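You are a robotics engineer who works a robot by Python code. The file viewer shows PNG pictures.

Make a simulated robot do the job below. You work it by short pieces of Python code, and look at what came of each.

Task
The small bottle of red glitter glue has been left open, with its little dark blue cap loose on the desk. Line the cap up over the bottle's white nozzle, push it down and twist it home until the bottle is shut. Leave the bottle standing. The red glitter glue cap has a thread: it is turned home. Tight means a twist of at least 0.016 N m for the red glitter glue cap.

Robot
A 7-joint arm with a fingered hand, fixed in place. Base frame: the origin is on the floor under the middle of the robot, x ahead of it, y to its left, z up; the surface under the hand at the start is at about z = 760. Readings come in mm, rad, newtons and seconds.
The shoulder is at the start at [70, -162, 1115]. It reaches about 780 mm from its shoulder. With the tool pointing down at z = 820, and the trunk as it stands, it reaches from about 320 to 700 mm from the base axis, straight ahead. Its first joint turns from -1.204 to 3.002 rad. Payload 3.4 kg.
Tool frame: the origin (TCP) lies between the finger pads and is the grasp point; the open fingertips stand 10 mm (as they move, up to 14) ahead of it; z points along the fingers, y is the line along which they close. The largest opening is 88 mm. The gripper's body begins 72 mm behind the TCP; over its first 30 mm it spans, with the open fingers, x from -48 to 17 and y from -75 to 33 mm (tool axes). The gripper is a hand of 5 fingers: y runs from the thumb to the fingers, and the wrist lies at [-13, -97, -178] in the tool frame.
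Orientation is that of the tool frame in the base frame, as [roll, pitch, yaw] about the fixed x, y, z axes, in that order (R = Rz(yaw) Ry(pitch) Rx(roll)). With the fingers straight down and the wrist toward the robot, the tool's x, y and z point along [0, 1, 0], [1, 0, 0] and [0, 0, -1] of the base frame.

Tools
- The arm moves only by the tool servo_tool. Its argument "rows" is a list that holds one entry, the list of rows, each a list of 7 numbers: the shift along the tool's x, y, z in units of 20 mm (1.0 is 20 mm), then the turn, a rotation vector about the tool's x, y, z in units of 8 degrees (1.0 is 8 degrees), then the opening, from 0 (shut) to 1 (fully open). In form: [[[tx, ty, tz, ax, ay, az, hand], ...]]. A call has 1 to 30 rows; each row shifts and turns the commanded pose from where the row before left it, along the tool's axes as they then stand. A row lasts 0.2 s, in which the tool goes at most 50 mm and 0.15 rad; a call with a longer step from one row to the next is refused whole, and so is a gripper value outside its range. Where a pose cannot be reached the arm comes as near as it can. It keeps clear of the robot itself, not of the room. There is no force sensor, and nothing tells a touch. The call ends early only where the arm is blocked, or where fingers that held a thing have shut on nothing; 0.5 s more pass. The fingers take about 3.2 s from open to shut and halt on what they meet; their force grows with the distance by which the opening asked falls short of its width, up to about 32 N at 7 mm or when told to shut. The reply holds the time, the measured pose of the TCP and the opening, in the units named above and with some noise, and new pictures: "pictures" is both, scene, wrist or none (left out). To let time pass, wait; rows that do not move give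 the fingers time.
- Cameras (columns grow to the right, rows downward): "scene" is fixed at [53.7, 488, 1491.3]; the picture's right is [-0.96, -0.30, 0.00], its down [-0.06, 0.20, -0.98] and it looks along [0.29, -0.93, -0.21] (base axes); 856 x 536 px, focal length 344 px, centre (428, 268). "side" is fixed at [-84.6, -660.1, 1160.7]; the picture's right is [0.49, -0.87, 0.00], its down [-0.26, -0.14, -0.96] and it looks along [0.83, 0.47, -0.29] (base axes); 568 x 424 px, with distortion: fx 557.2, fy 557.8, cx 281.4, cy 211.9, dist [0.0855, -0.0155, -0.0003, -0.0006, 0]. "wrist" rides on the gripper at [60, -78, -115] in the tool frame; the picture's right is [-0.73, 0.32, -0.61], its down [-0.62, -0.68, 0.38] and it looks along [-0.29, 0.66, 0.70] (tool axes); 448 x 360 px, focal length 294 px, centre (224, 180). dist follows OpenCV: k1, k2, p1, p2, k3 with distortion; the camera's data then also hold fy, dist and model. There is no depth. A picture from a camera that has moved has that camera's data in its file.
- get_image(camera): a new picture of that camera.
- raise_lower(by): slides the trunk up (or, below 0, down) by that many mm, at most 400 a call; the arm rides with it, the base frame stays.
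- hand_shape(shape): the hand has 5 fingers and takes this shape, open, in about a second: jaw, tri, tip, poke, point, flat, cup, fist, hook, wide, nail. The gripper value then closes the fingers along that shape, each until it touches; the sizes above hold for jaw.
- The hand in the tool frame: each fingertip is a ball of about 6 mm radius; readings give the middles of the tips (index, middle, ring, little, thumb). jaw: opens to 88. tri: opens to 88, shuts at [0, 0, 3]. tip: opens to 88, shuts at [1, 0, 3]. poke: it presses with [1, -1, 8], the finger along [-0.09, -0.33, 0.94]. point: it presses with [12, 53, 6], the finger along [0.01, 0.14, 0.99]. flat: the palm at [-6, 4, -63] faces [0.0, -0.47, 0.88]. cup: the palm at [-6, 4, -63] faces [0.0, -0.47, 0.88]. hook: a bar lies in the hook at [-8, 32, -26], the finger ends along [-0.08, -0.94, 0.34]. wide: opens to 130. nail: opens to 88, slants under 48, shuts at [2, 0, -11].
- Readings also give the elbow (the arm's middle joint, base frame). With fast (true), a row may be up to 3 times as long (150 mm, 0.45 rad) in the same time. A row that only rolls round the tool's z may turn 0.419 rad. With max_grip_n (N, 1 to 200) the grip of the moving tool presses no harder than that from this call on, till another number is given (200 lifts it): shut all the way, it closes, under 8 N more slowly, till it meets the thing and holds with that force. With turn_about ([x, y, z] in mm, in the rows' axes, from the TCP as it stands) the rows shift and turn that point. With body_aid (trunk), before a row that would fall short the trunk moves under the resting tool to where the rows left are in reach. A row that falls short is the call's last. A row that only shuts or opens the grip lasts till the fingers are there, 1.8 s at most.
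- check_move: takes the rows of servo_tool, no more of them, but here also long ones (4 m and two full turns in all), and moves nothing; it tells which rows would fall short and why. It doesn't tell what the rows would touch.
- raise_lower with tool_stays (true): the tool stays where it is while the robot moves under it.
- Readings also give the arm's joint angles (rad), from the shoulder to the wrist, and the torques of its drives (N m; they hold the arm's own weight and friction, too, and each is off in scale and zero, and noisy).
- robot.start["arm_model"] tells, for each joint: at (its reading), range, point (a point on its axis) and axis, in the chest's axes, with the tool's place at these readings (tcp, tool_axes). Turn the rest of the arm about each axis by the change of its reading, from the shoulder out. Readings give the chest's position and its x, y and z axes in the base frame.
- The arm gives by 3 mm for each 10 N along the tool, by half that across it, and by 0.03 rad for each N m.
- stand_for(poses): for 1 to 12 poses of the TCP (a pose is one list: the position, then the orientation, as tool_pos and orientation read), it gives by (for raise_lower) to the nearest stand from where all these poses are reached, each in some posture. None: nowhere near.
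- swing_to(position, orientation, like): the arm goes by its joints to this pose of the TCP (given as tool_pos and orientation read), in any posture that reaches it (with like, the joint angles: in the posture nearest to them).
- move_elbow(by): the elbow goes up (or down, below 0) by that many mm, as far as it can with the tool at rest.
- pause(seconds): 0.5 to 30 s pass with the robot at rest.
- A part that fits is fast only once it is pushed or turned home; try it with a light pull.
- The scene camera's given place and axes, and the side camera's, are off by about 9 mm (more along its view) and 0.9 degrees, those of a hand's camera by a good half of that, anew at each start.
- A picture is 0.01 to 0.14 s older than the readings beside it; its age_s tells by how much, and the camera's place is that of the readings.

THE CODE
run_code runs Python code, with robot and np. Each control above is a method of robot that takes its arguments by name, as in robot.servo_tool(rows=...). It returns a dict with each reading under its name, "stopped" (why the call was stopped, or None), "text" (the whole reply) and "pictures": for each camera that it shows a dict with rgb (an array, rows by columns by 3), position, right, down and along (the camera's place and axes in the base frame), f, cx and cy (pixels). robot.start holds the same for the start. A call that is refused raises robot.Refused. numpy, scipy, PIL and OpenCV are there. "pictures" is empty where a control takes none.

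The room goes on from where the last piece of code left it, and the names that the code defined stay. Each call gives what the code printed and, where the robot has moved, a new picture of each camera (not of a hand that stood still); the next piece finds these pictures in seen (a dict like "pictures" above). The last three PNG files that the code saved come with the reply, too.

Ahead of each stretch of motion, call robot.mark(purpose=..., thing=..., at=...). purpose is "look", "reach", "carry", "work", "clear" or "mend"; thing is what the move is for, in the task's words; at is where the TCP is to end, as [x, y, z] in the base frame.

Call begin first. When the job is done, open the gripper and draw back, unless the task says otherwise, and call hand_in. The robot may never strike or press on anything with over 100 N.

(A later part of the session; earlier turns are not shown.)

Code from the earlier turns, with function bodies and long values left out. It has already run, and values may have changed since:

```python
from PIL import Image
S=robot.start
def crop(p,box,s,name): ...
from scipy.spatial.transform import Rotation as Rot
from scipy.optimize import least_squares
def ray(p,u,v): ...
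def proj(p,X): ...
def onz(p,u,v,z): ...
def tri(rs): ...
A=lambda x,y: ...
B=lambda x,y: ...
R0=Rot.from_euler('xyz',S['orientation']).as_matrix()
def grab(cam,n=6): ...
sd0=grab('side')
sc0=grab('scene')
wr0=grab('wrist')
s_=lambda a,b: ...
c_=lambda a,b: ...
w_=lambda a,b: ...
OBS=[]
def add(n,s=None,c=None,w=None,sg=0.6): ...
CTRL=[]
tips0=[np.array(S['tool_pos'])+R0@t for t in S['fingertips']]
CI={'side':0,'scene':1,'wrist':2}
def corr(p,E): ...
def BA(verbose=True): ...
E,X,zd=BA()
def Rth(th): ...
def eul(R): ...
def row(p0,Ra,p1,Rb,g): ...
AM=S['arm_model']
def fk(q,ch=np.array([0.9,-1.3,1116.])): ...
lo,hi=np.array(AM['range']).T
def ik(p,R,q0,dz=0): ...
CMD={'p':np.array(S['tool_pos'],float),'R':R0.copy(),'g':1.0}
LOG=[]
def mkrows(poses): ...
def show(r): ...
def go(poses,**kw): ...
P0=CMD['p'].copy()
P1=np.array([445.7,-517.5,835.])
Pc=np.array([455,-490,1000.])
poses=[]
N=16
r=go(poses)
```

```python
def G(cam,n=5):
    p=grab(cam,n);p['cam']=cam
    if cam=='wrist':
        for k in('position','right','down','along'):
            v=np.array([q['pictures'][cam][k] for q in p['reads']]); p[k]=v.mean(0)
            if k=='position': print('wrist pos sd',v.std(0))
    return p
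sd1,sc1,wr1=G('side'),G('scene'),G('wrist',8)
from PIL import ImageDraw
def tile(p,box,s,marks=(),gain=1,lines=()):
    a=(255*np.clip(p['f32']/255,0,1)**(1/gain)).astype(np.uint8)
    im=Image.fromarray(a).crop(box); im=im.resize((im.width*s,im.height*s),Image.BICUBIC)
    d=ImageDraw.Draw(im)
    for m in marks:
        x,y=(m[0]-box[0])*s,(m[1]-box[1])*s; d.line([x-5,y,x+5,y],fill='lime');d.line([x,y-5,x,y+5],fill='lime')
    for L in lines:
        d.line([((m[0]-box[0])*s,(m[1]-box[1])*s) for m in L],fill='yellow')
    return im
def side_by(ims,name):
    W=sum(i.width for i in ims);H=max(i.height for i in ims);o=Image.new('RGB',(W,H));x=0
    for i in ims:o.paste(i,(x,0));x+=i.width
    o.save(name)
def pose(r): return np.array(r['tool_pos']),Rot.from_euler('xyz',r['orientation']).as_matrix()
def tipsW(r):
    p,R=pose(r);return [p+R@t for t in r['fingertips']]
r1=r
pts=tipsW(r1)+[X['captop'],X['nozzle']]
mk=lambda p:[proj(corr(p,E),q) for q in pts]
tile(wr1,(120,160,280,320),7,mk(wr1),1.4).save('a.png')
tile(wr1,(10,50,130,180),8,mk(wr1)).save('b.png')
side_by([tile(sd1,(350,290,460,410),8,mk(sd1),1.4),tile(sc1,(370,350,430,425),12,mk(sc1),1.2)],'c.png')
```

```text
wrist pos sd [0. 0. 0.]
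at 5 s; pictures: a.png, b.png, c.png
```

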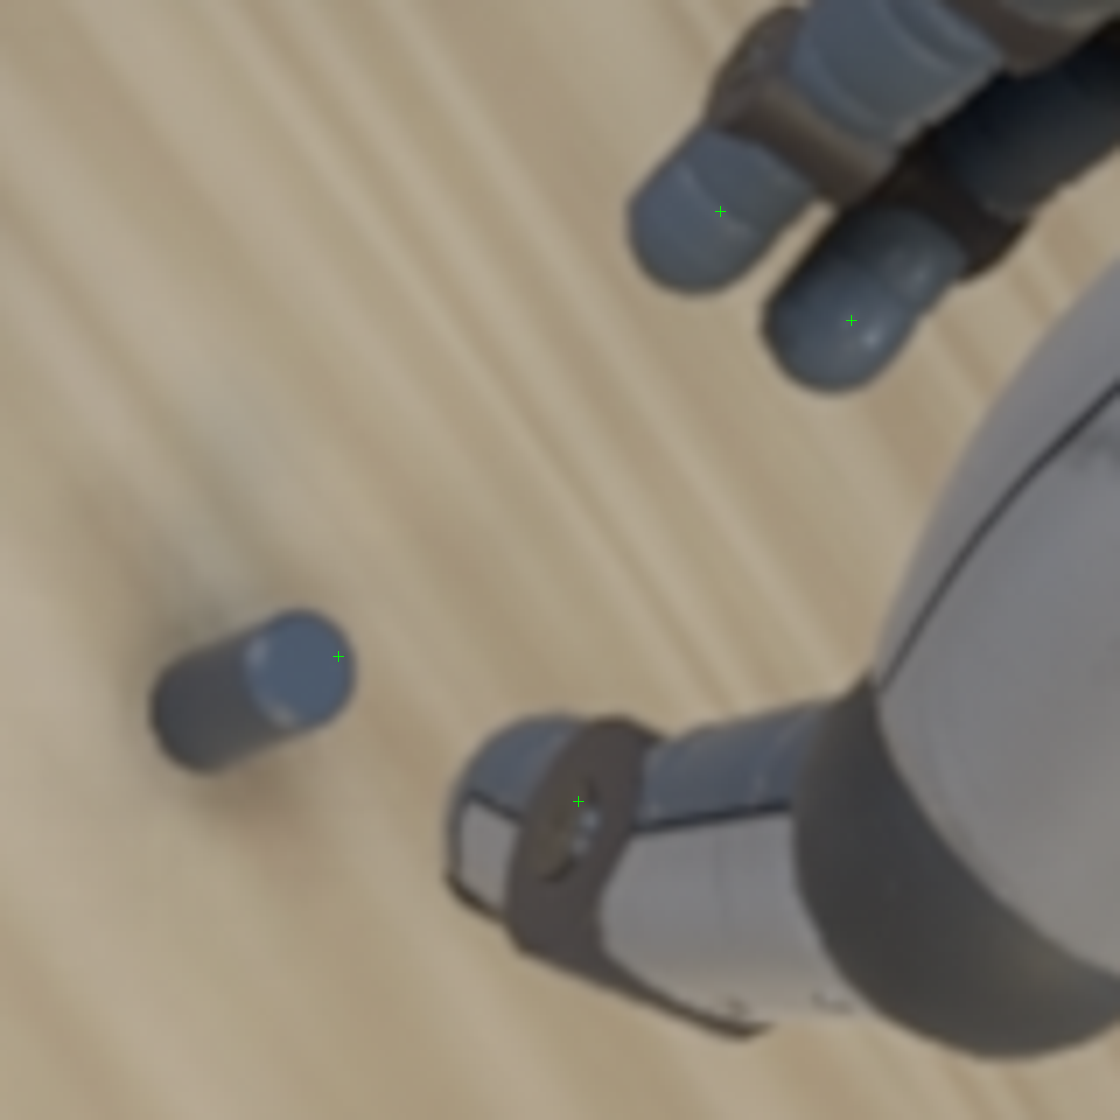

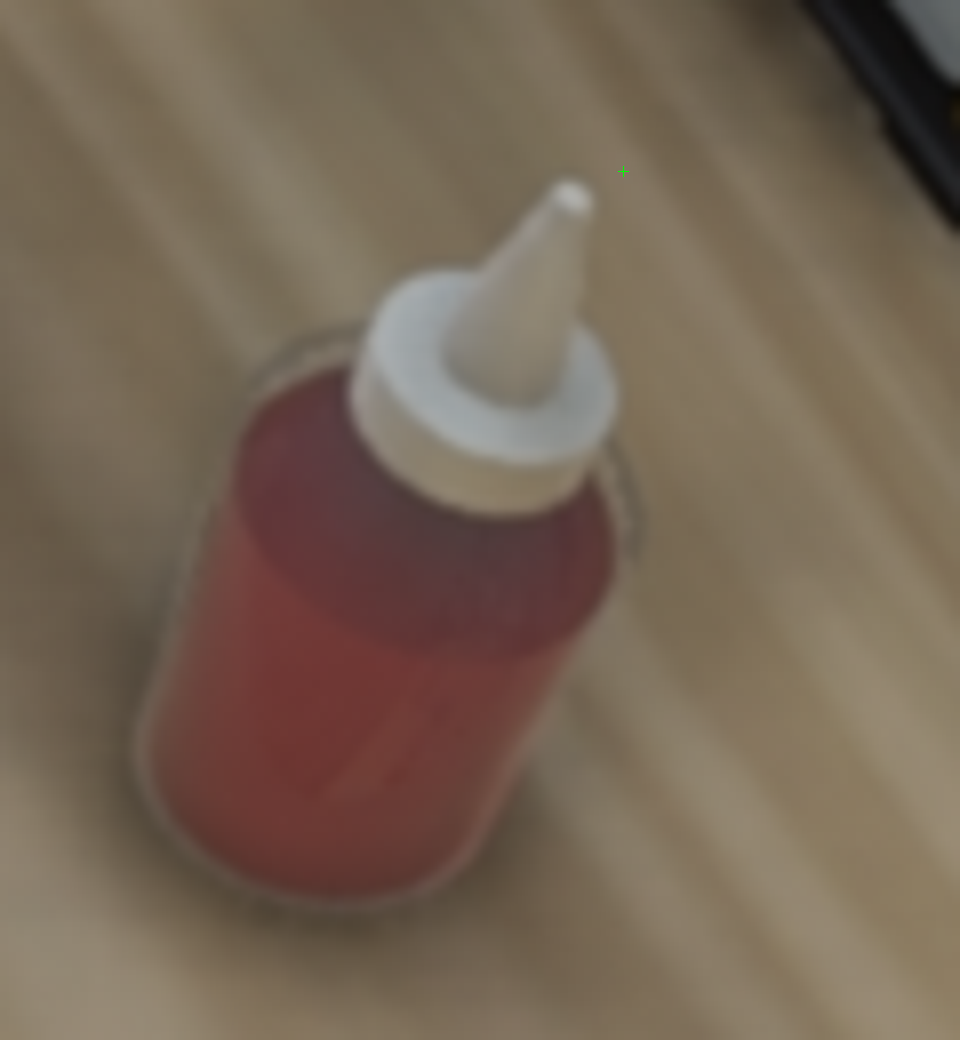

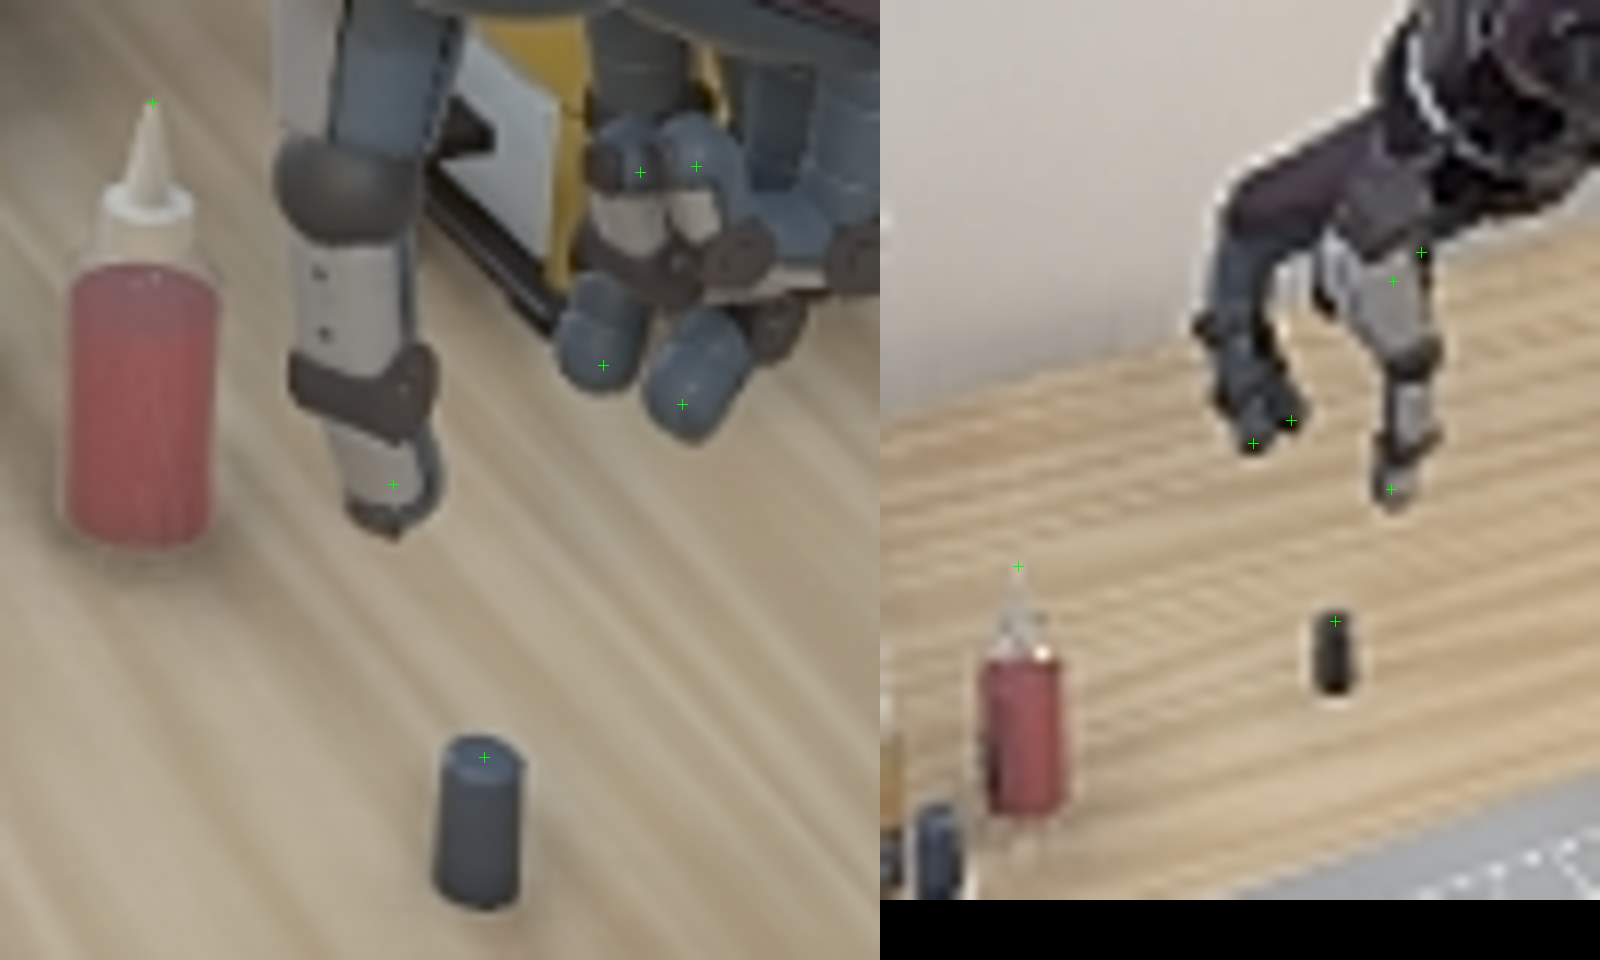

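```python
for r_,w in((S,wr0),(r1,wr1)):
    p,R=pose(r_);print(R.T@(w['position']-p),(R.T@w['right']).round(4).tolist(),(R.T@w['along']).round(4).tolist())
STOPS={0:S,1:r1};wr0['k']=0;wr1['k']=1;sd0['k']=sc0['k']=0;sd1['k']=sc1['k']=1
TO=[] # (k,tip idx,pic,uv,sg)
for P,p,uv,sg in CTRL:
    i=[j for j in range(5) if tips0[j] is P][0];TO.append((0,i,p,uv,sg*.6))
a7=lambda x,y:(120+x/7,160+y/7)
TO+=[(1,0,wr1,a7(695,225),.7),(1,1,wr1,a7(830,325),.7),(1,4,wr1,a7(553,818),2),
 (1,0,sd1,(350+599/8,290+351/8),.5),(1,1,sd1,(350+688/8,290+396/8),.5),(1,4,sd1,(350+393/8,290+483/8),.6),
 (1,0,sc1,(370+373/12,350+434/12),.5),(1,4,sc1,(370+512/12,350+484/12),.5)]
OBS+=[('captop',wr1,a7(300,669),.5),('nozzle',wr1,(10+571/8,50+198/8),.5)]
OBS+=[('dcapb',wr1,a7(203,714),.8),('dcapb',sd1,(350+477/8,290+886/8),.5),('dcapb',sc1,(370+454/12,350+682/12),.5)]
OBS+=[('collar',wr1,(10+494/8,50+366/8),.8),('collar',sd1,(350+148/8,290+203/8),.5)]
def BA2(verbose=True):
    names=sorted({o[0] for o in OBS});ks=sorted(STOPS);tn=sorted({(o[0],o[1]) for o in TO})
    X0=[tri([ray(o[1],*o[2]) for o in OBS if o[0]==n])[0] for n in names]
    pr=np.array([[5,5,8,.009,.009,.009]]*2+[[3,3,4,.006,.006,.006]]);pp=np.array([.4,.4,.4,.002,.002,.002])
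    n1=19+6*len(ks);n2=n1+3*len(tn)
    def unp(x):
        return x[:18].reshape(3,6)*pr,x[18],dict(zip(ks,x[19:n1].reshape(-1,6)*pp)),dict(zip(tn,x[n1:n2].reshape(-1,3)*.7)),dict(zip(names,x[n2:].reshape(-1,3)))
    PS={k:pose(STOPS[k]) for k in ks}
    def f(x):
        E,zd,D,T,X=unp(x);cache={}
        DR={k:Rot.from_rotvec(D[k][3:]).as_matrix() for k in ks}
        def C(p):
            if id(p) not in cache:
                q=corr(p,E)
                if p['cam']=='wrist':
                    k=p['k'];c=PS[k][0]
                    q['position']=c+D[k][:3]+DR[k]@(q['position']-c)
                    for a in('right','down','along'):q[a]=DR[k]@q[a]
                cache[id(p)]=q
            return cache[id(p)]
        r=[(proj(C(p),X[n])-uv)/sg for n,p,uv,sg in OBS]
        r+=[(proj(C(p),PS[k][0]+D[k][:3]+DR[k]@PS[k][1]@(STOPS[k]['fingertips'][i]+T[k,i]))-uv)/sg for k,i,p,uv,sg in TO]
        r+=[x[:18],x[19:n2],[(zd-760)/4],[(X[n][2]-zd)/.5 for n in names if n[0]=='d'],(X['captop']-X['dcapb'])[:2]/.1,(X['nozzle']-X['collar'])[:2]/.1]
        return np.concatenate(r)
    s=least_squares(f,np.r_[np.zeros(18),760,np.zeros(n2-19),np.ravel(X0)],max_nfev=15)
    E,zd,D,T,X=unp(s.x);sig=np.sqrt(np.diag(np.linalg.inv(s.jac.T@s.jac)))
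    print(E*[1,1,1,57.3,57.3,57.3],'desk',zd,sig[18])
    for n,g in zip(names,sig[n2:].reshape(-1,3)):
        if n in('captop','dcapb','nozzle','collar','gold','silver'):print(n,X[n],g)
    for k in ks:print(k,D[k]*[1,1,1,57.3,57.3,57.3])
    for t in tn:print(t,STOPS[t[0]]['fingertips'][t[1]]+T[t])
    rr=s.fun[:2*(len(OBS)+len(TO))].reshape(-1,2);print('rms',np.sqrt((rr**2).mean()))
    for o,q in zip(OBS+TO,rr):
        if np.abs(q).max()>1.5: print('res',[v['cam'] if isinstance(v,dict) else v for v in o],q)
    return E,X,zd,D
E,X,zd,D=BA2()
```

```text
[  61.53  -78.6  -115.66] [-0.7241, 0.3245, -0.6087] [-0.2909, 0.6566, 0.6959]
[  61.8   -80.25 -114.81] [-0.7269, 0.3238, -0.6057] [-0.2879, 0.657, 0.6967]
[[-1.5   7.84 -3.03 -0.66 -0.51  0.3 ]
 [-0.91 -2.    7.39 -0.41 -0.14  0.43]
 [ 3.57  1.67  3.15 -0.27  0.16  0.31]] desk 759.7813027165117 0.8058602774364307
captop [ 446.01 -516.62  779.74] [0.69 0.65 0.86]
collar [ 508.51 -442.05  816.  ] [1.21 0.71 1.14]
dcapb [ 446.   -516.63  759.59] [0.7  0.66 0.82]
gold [ 533.81 -393.52  837.25] [1.82 1.03 1.17]
nozzle [ 508.51 -442.06  832.9 ] [1.21 0.71 1.01]
silver [ 480.6  -332.94  837.02] [1.59 1.09 1.1 ]
0 [-0.02  0.08 -0.13  0.01  0.02 -0.03]
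1 [ 0.03 -0.06  0.17 -0.02 -0.03 -0.01]
(0, 0) [ 5.29 49.11  1.61]
(0, 1) [-9.05 50.1   3.32]
(0, 2) [-23.3   50.85  -0.49]
(0, 3) [-36.25  47.26 -15.6 ]
(0, 4) [ -0.13 -50.27   1.61]
(1, 0) [ 7.08 23.76  3.9 ]
(1, 1) [-7.48 23.99  3.44]
(1, 4) [ -0.5  -25.15   2.3 ]
rms 0.3343685802355421
at 5 s; pictures: none, as the robot has not moved
```

```python
def Mof(w):
    M=np.array([w['right'],w['down'],w['along']]).T;U,_,Vt=np.linalg.svd(M);return U@Vt
Mt=Rot.from_matrix([pose(S)[1].T@Mof(wr0),pose(r1)[1].T@Mof(wr1)]).mean().as_matrix()
def poseC(w):
    R=Mof(w)@Mt.T;return w['position']-R@[60,-78,-115],R
print(poseC(wr0)[0],poseC(wr1)[0],poseC(seen['wrist'])[0])
p,R=pose(r1)
print('cap in tool',R.T@(X['captop']-p))
tgt=X['captop']-R@[-0.3,1.4,0]; tgt[2]=776.5
d=tgt-p;print(d)
Pa=CMD['p'].copy()
r2=go([(Pa+d*s,Rth(-25),(36-12*s)/88) for s in (.2,.48,.74,.92,1)])
sd2,sc2,wr2=G('side'),G('scene'),G('wrist',6)
print(poseC(wr2)[0])
pts=tipsW(r2)+[X['captop'],X['nozzle'],X['collar'],X['dcapb']]
tile(wr2,(160,170,280,290),9,mk(wr2),1.4).save('a.png')
tile(wr2,(30,0,180,150),7,mk(wr2)).save('b.png')
side_by([tile(sd2,(370,340,450,420),12,mk(sd2),1.4),tile(sc2,(385,370,430,425),16,mk(sc2),1.2)],'c.png')
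```

```text
[ 534.86 -114.82 1102.47] [ 446.16 -516.11  834.59] [ 446.16 -516.11  834.59]
cap in tool [ 1.85 -2.15 55.15]
[ -2.43   3.14 -58.4 ]
t 6.8 pos [443.9, -513.6, 779.0] cmd [ 443.27 -514.36  776.6 ] th -24.8 z [-0.07 -0.22] w 22.3 stop None
   q [1.637, 1.452, -2.218, 1.527, -2.189, 0.499, -2.145] tau [6.33, -1.11, 4.17, -0.93, -0.23, -0.33, 0.04] chest [-0.2, -2.1, 1113.1]
   tips [[6.7, 17.8, 4.3], [-8.4, 18.9, 3.0], [-21.7, -5.7, -47.0], [-31.5, -7.4, -52.6], [0.1, -18.4, 2.1]]
wrist pos sd [0. 0. 0.]
[ 443.71 -512.6   778.81]
at 7 s; pictures: scene, wrist, side, a.png, b.png, c.png
```

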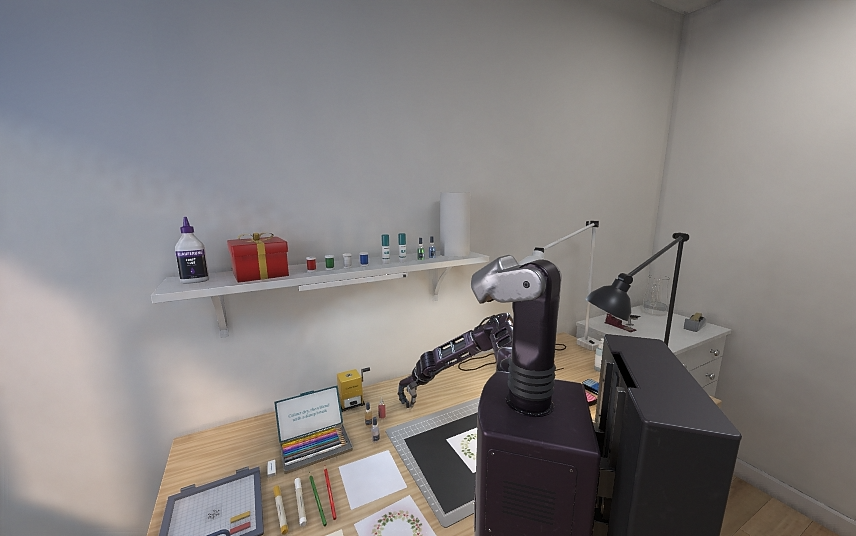

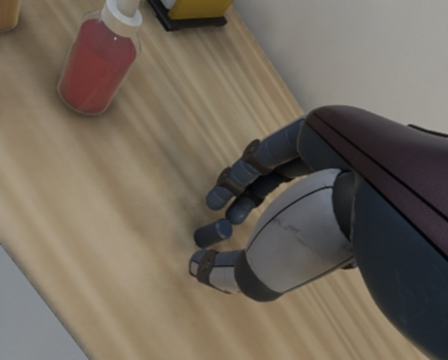

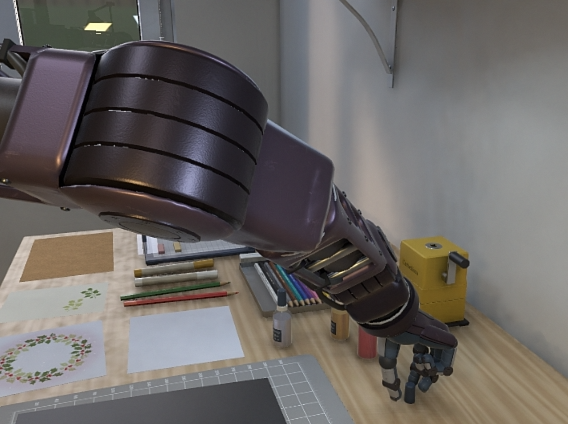

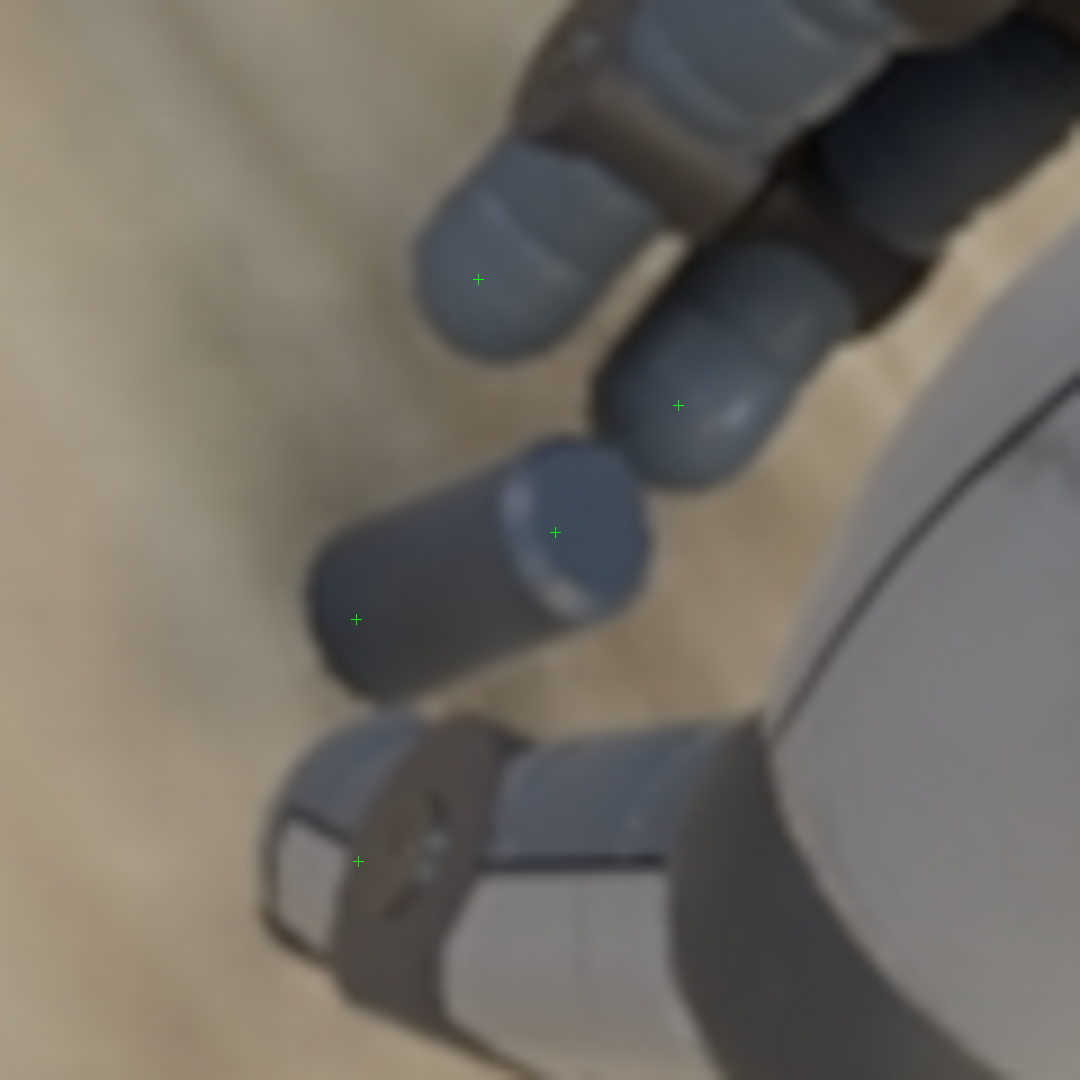

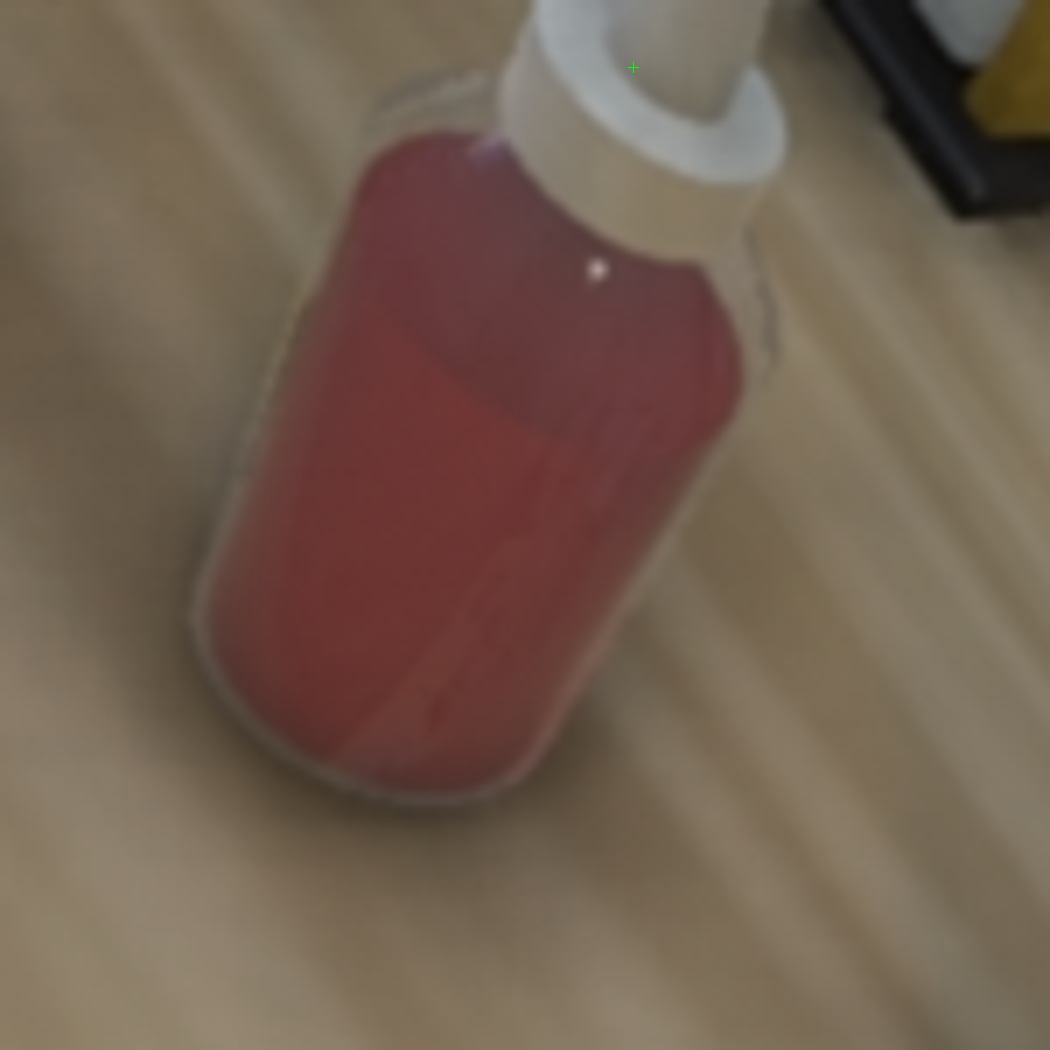

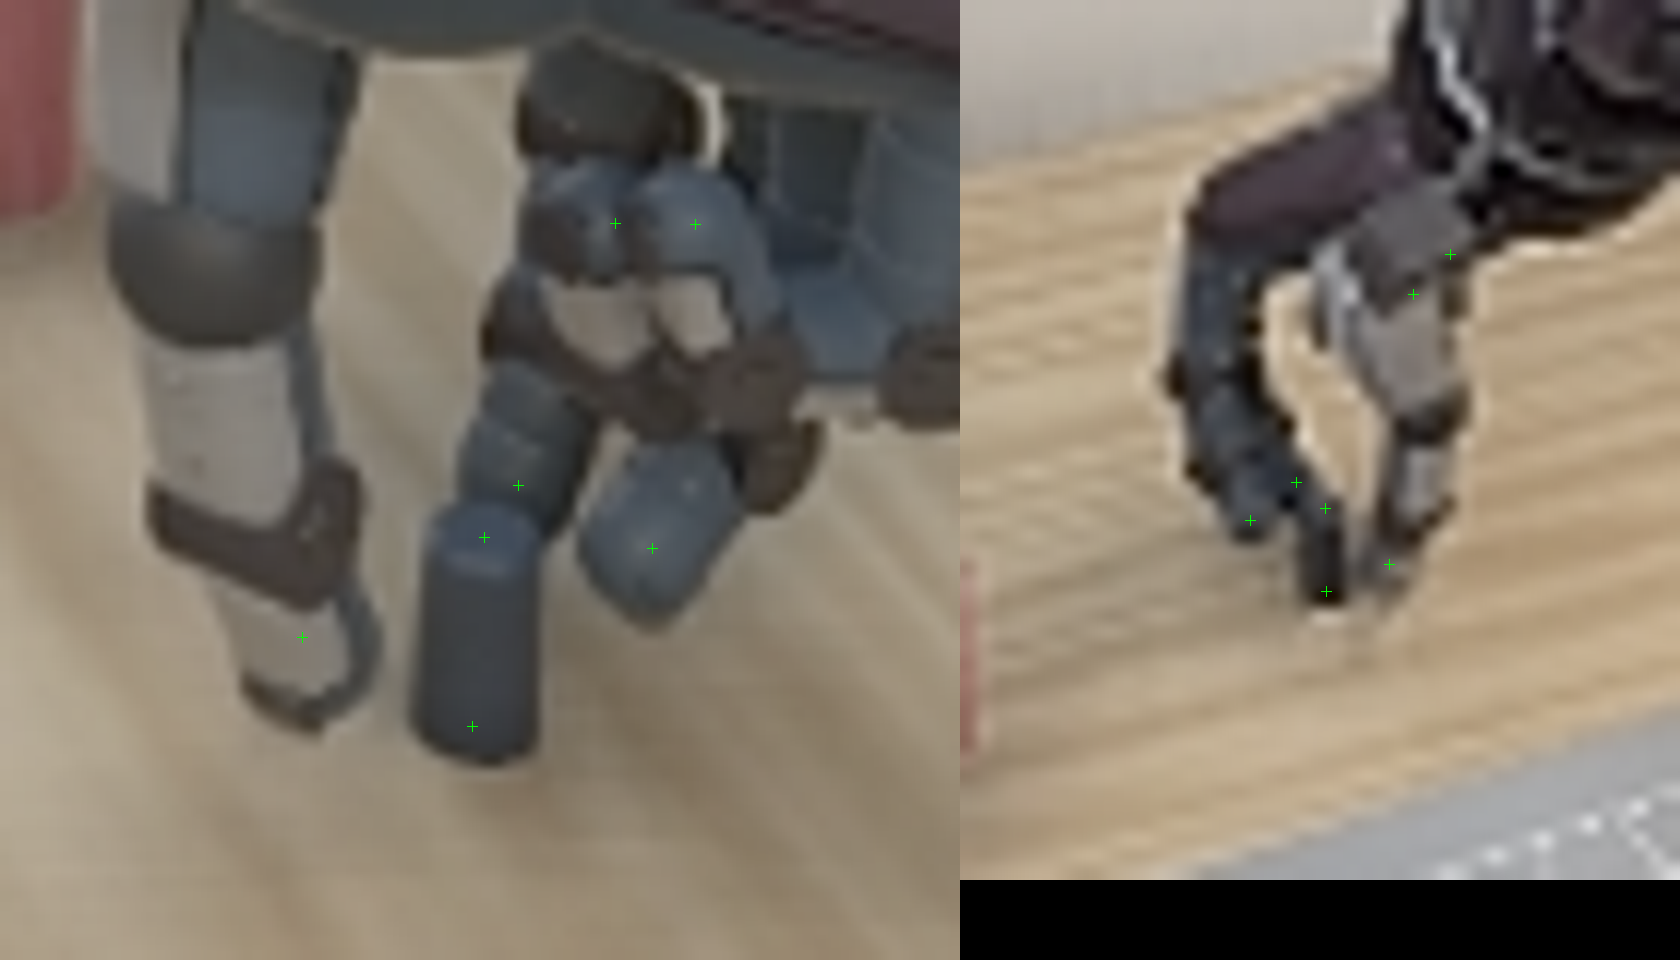

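```python
def stop(k,r,w,*ps):
    p,R=poseC(w);STOPS[k]={'tool_pos':p,'orientation':eul(R),'fingertips':r['fingertips']}
    for q in (w,)+ps:q['k']=k
stop(0,S,wr0);stop(1,r1,wr1);stop(2,r2,wr2,sd2,sc2)
a9=lambda x,y:(160+x/9,170+y/9);c12=lambda x,y:(370+x/12,340+y/12)
TO+=[(2,0,wr2,a9(499,273),.6),(2,1,wr2,a9(678,403),.6),(2,4,wr2,a9(392,848),2),
 (2,0,sd2,c12(518,484),.6),(2,1,sd2,c12(643,548),.5),(2,4,sd2,c12(306,643),.6),
 (2,0,sc2,(385+288/16,370+514/16),.5),(2,4,sc2,(385+427/16,370+568/16),.6)]
OBS+=[('captop',wr2,a9(578,525),.5),('dcapb',wr2,a9(381,613),.8),('collar',wr2,(30+660/7,68/7),1.5)]
E,X,zd,D=BA2()
p,R=pose(STOPS[2]);p=p+D[2][:3]
print('cap in tool',R.T@(X['captop']-p))
```

```text
[[-3.23  7.79 -3.05 -0.64 -0.51  0.3 ]
 [-0.47 -2.36  6.12 -0.45 -0.14  0.47]
 [ 1.5   2.    1.4  -0.16  0.31  0.34]] desk 760.1441075054934 0.6548708004351372
captop [ 445.54 -515.12  780.05] [0.5  0.5  0.62]
collar [ 508.   -440.38  816.29] [1.04 0.57 0.87]
dcapb [ 445.54 -515.13  759.97] [0.5  0.5  0.63]
gold [ 533.14 -391.96  837.58] [1.77 0.97 1.11]
nozzle [ 508.   -440.39  833.1 ] [1.04 0.57 0.86]
silver [ 479.94 -331.38  837.35] [1.55 1.04 1.05]
0 [-0.03  0.1  -0.17  0.02  0.02 -0.03]
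1 [ 0.21 -0.6   0.36 -0.03 -0.03 -0.02]
2 [-0.16  0.51 -0.15 -0.   -0.    0.01]
(0, 0) [ 5.39 48.82  1.94]
(0, 1) [-8.96 49.8   3.68]
(0, 2) [-23.23  50.55  -0.12]
(0, 3) [-36.21  47.22 -15.48]
(0, 4) [ -0.07 -50.35   1.77]
(1, 0) [ 6.74 24.25  3.58]
(1, 1) [-7.83 24.48  3.1 ]
(1, 4) [ -0.78 -24.76   2.08]
(2, 0) [ 6.71 17.89  3.83]
(2, 1) [-7.71 18.45  3.04]
(2, 4) [ -0.1  -18.26   2.06]
rms 0.29821333350919155
cap in tool [-1.91  3.08 -1.38]
at 7 s; pictures: none, as the robot has not moved
```

```python
Pa=CMD['p'].copy();d=Rth(-25)@[-1.4,1.6,2.2]
r3=go([(Pa+d*.6,Rth(-25),20/88),(Pa+d,Rth(-25),16.5/88)])
sd3,wr3=G('side'),G('wrist',6)
print(poseC(wr3)[0],Rth(-25).T@(poseC(wr3)[0]-poseC(wr2)[0]))
pts=tipsW(r3)+[X['captop'],X['nozzle'],X['collar'],X['dcapb']]
side_by([tile(wr3,(160,170,280,290),9,mk(wr3),1.4),tile(sd3,(370,340,450,420),12,mk(sd3),1.4)],'c.png')
```

```text
t 7.8 pos [446.2, -515.0, 777.7] cmd [ 444.13 -516.31  774.4 ] th -24.9 z [-0.12 -0.32] w 16.6 stop None
   q [1.632, 1.443, -2.22, 1.508, -2.175, 0.487, -2.154] tau [6.16, -0.78, 4.29, -1.0, -0.15, -0.3, 0.02] chest [-0.1, -2.1, 1113.1]
   tips [[7.0, 10.3, 2.1], [-7.0, 12.6, 0.9], [-20.4, -6.6, -48.7], [-30.7, -7.3, -54.4], [1.7, -5.5, -0.6]]
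wrist pos sd [0. 0. 0.]
[ 445.38 -515.11  777.25] [-1.56  2.57  1.55]
at 8 s; pictures: scene, wrist, side
```

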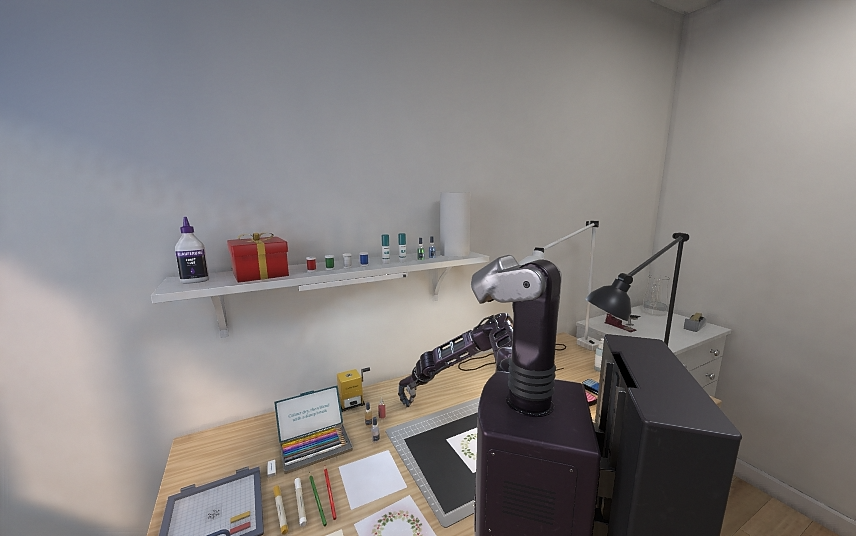

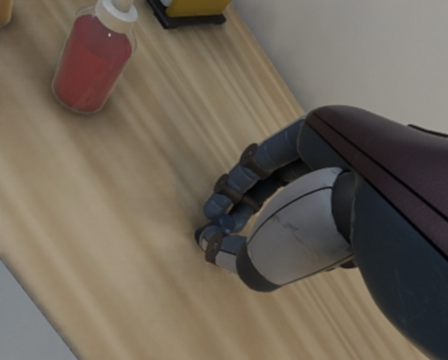

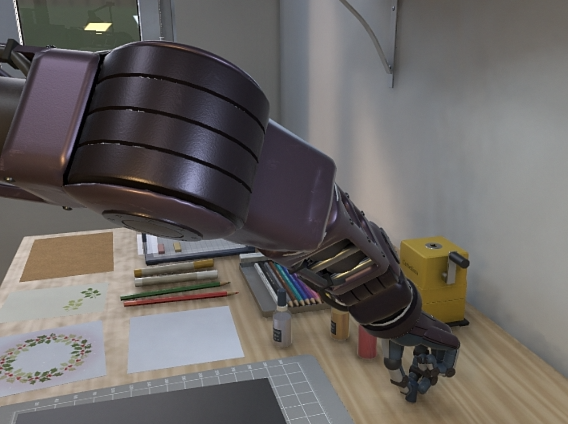

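```python
print(r3['text'])
tile(wr3,(160,170,280,290),9,mk(wr3),1.5).save('a.png');tile(sd3,(370,340,450,420),12,mk(sd3),1.6).save('b.png')
sc3=G('scene');tile(sc3,(385,370,430,425),16,mk(sc3),1.4).save('c.png')
```

```text
time: 7.8
tool_pos: [446.2, -515.0, 777.7]
orientation: [-3.142, 0.006, 1.136]
gripper_width: 16.6
shape: tri
fingertips: [[7.0, 10.3, 2.1], [-7.0, 12.6, 0.9], [-20.4, -6.6, -48.7], [-30.7, -7.3, -54.4], [1.7, -5.5, -0.6]]
joint angles: [1.632, 1.443, -2.22, 1.508, -2.175, 0.487, -2.154]
joint torques: [6.16, -0.78, 4.29, -1.0, -0.15, -0.3, 0.02]
elbow: [134.7, -461.6, 1100.5]
joints allow a turn about the tool's z of: [1.92, 0.0]
trunk travel left (down, up): [-601.0, 339.0]
chest position: [-0.1, -2.1, 1113.1]
chest axes: [[1.0, 0.0, -0.0002], [0.0, 1.0, 0.0026], [0.0002, -0.0026, 1.0]]
at 8 s; pictures: a.png, b.png, c.png
```

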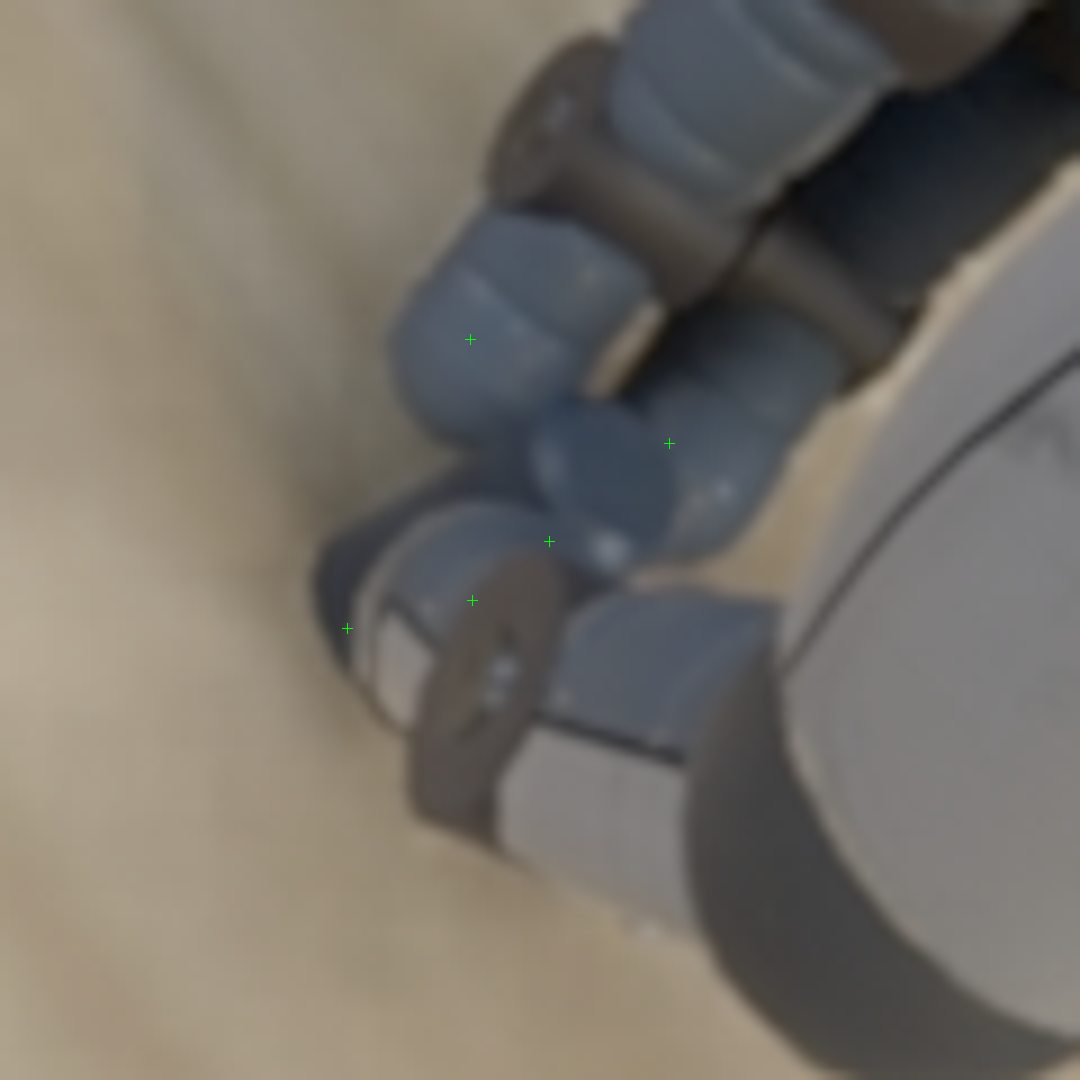

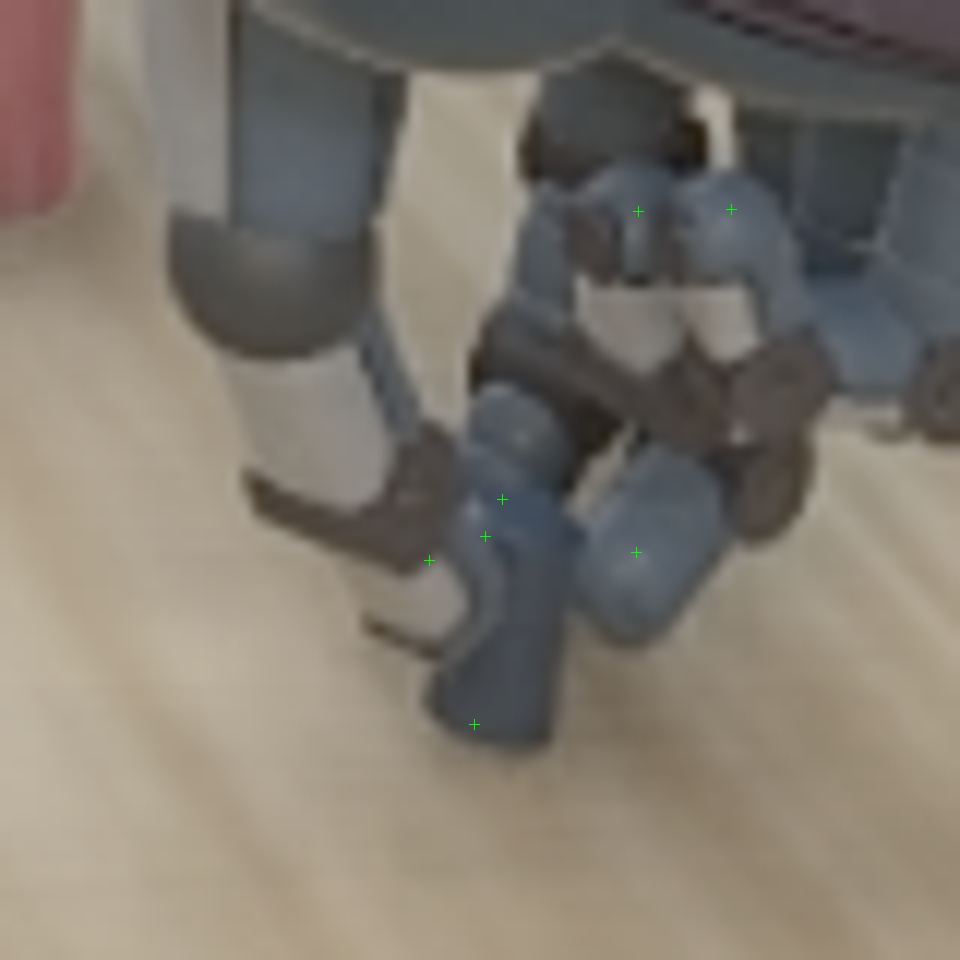

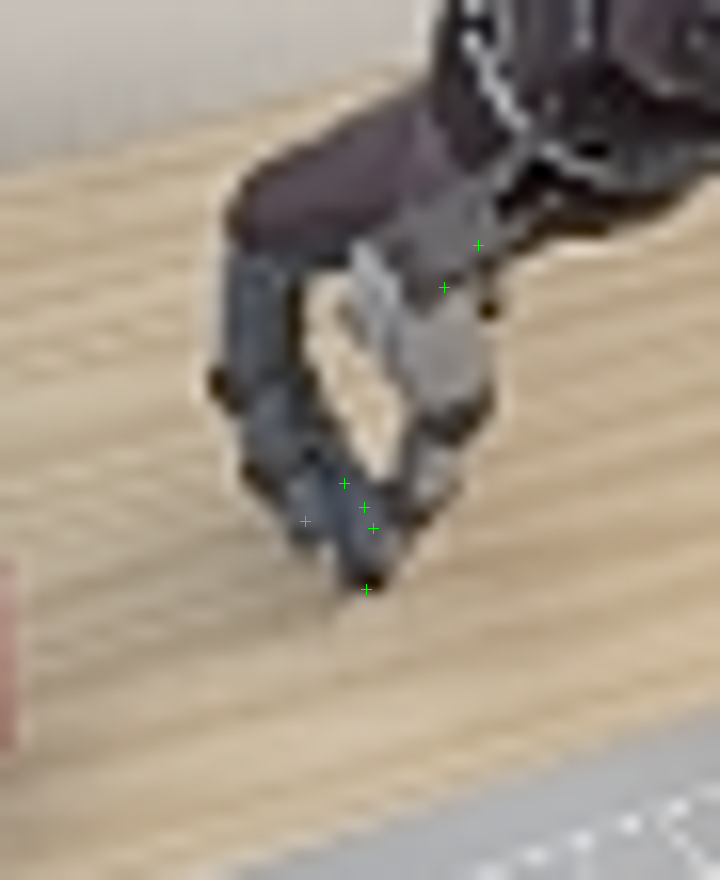

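```python
from scipy.spatial import ConvexHull
from scipy.ndimage import map_coordinates, gaussian_filter
def circ(c,ax,r,n=72):
    ax=np.array(ax,float)/np.linalg.norm(ax);u=np.cross(ax,[1,0,0]);u/=np.linalg.norm(u);v=np.cross(ax,u);t=np.linspace(0,2*np.pi,n+1)
    return c+r*(np.outer(np.cos(t),u)+np.outer(np.sin(t),v))
DIM=[5.7,5.2,20.]
def capsil(cam,b,ax,dim=None):
    rb,rt,h=dim if dim is not None else DIM;ax=np.array(ax,float)/np.linalg.norm(ax)
    P=proj(cam,np.vstack([circ(b,ax,rb),circ(b+ax*(h-.8),ax,rt),circ(b+ax*h,ax,rt-.8)]));H=P[ConvexHull(P).vertices];return np.vstack([H,H[:1]])
def sdist(H,Q):
    e=H[1:]-H[:-1];n=np.c_[e[:,1],-e[:,0]];n/=np.linalg.norm(n,axis=1)[:,None]+1e-12
    return (Q@n.T-(H[:-1]*n).sum(1)).max(1)
def edges(p,H,w=2.5,step=1.5,thr=4):
    L=np.r_[0,np.cumsum(np.linalg.norm(np.diff(H,axis=0),axis=1))];out=[]
    at=lambda s:np.array([np.interp(s%L[-1],L,H[:,0]),np.interp(s%L[-1],L,H[:,1])])
    g=p['f32'][...,0]
    for s in np.arange(0,L[-1],step):
        q=at(s);t=at(s+.7)-at(s-.7);n=np.array([t[1],-t[0]]);n/=np.linalg.norm(n);d=np.arange(-w,w+.01,.1)
        Q=q+np.outer(d,n);v=map_coordinates(g,[Q[:,1]-.5,Q[:,0]-.5],order=3);gr=np.gradient(v,.1);i=gr.argmax()
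        if gr[i]>thr and 0<i<len(d)-1: out.append(Q[i])
    return np.array(out)
def CC(p):
    q=corr(p,E)
    if p['cam']=='wrist' and p.get('k') in D:
        k=p['k'];c=pose(STOPS[k])[0];DR=Rot.from_rotvec(D[k][3:]).as_matrix()
        q['position']=c+D[k][:3]+DR@(q['position']-c)
        for a in('right','down','along'):q[a]=DR@q[a]
    return q
ps=[sd0,wr1,wr2];cs=[CC(p) for p in ps]
ed=[edges(p,capsil(c,X['dcapb'],[0,0,1]),thr=8) for p,c in zip(ps,cs)]
s=least_squares(lambda x:np.concatenate([sdist(capsil(c,x[:3],[0,0,1],x[3:]),e) for c,e in zip(cs,ed)]),np.r_[X['dcapb'],DIM],loss='soft_l1',f_scale=.3)
print(s.x,np.std(s.fun));DIM=s.x[3:];capb0=s.x[:3]
ew=np.array([a9(*q) for q in[(311,590),(318,552),(340,524),(400,490),(450,463),(322,630),(345,668),(560,398),(600,400),(640,420),(668,460),(678,505),(665,548),(630,575),(590,597)]])
es=np.array([c12(*q) for q in[(424,700),(432,718),(460,738),(500,749),(535,746),(552,730),(558,680),(566,620),(572,570)]])
cw,cs3=CC(wr3),CC(sd3)
s=least_squares(lambda x:np.r_[sdist(capsil(cw,x[:3],[x[3],x[4],1]),ew),sdist(capsil(cs3,x[:3],[x[3],x[4],1]),es)],np.r_[capb0+[1,-1,2],0.1,-0.1])
print(s.x,s.fun);b=s.x[:3];ax=np.r_[s.x[3:],1];ax/=np.linalg.norm(ax)
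p,R=poseC(wr3);print('tool: bottom',R.T@(b-p),'axis',R.T@ax,'top',R.T@(b+ax*DIM[2]-p))
ln=lambda c:[capsil(c,b,ax),proj(c,circ(b+ax*DIM[2],ax,DIM[1]-.8))]
tile(wr3,(160,170,280,290),9,ew,1.5,ln(cw)).save('a.png');tile(sd3,(370,340,450,420),12,es,1.6,ln(cs3)).save('b.png')
```

```text
[ 445.51 -515.2   760.17    5.65    5.27   20.82] 0.23751896529761715
[ 446.41 -516.5   761.83    0.14   -0.07] [-0.26 -0.19  0.32  0.15 -0.12 -0.5  -0.39 -0.15 -0.28  0.35  0.38  0.35
 -0.21 -0.13 -0.29  0.67  0.9   0.91  0.76  0.48 -0.02 -0.3  -0.44 -0.61]
tool: bottom [-0.74  1.54 15.43] axis [-0.01  0.16 -0.99] top [-0.98  4.79 -5.14]
at 8 s; pictures: a.png, b.png
```

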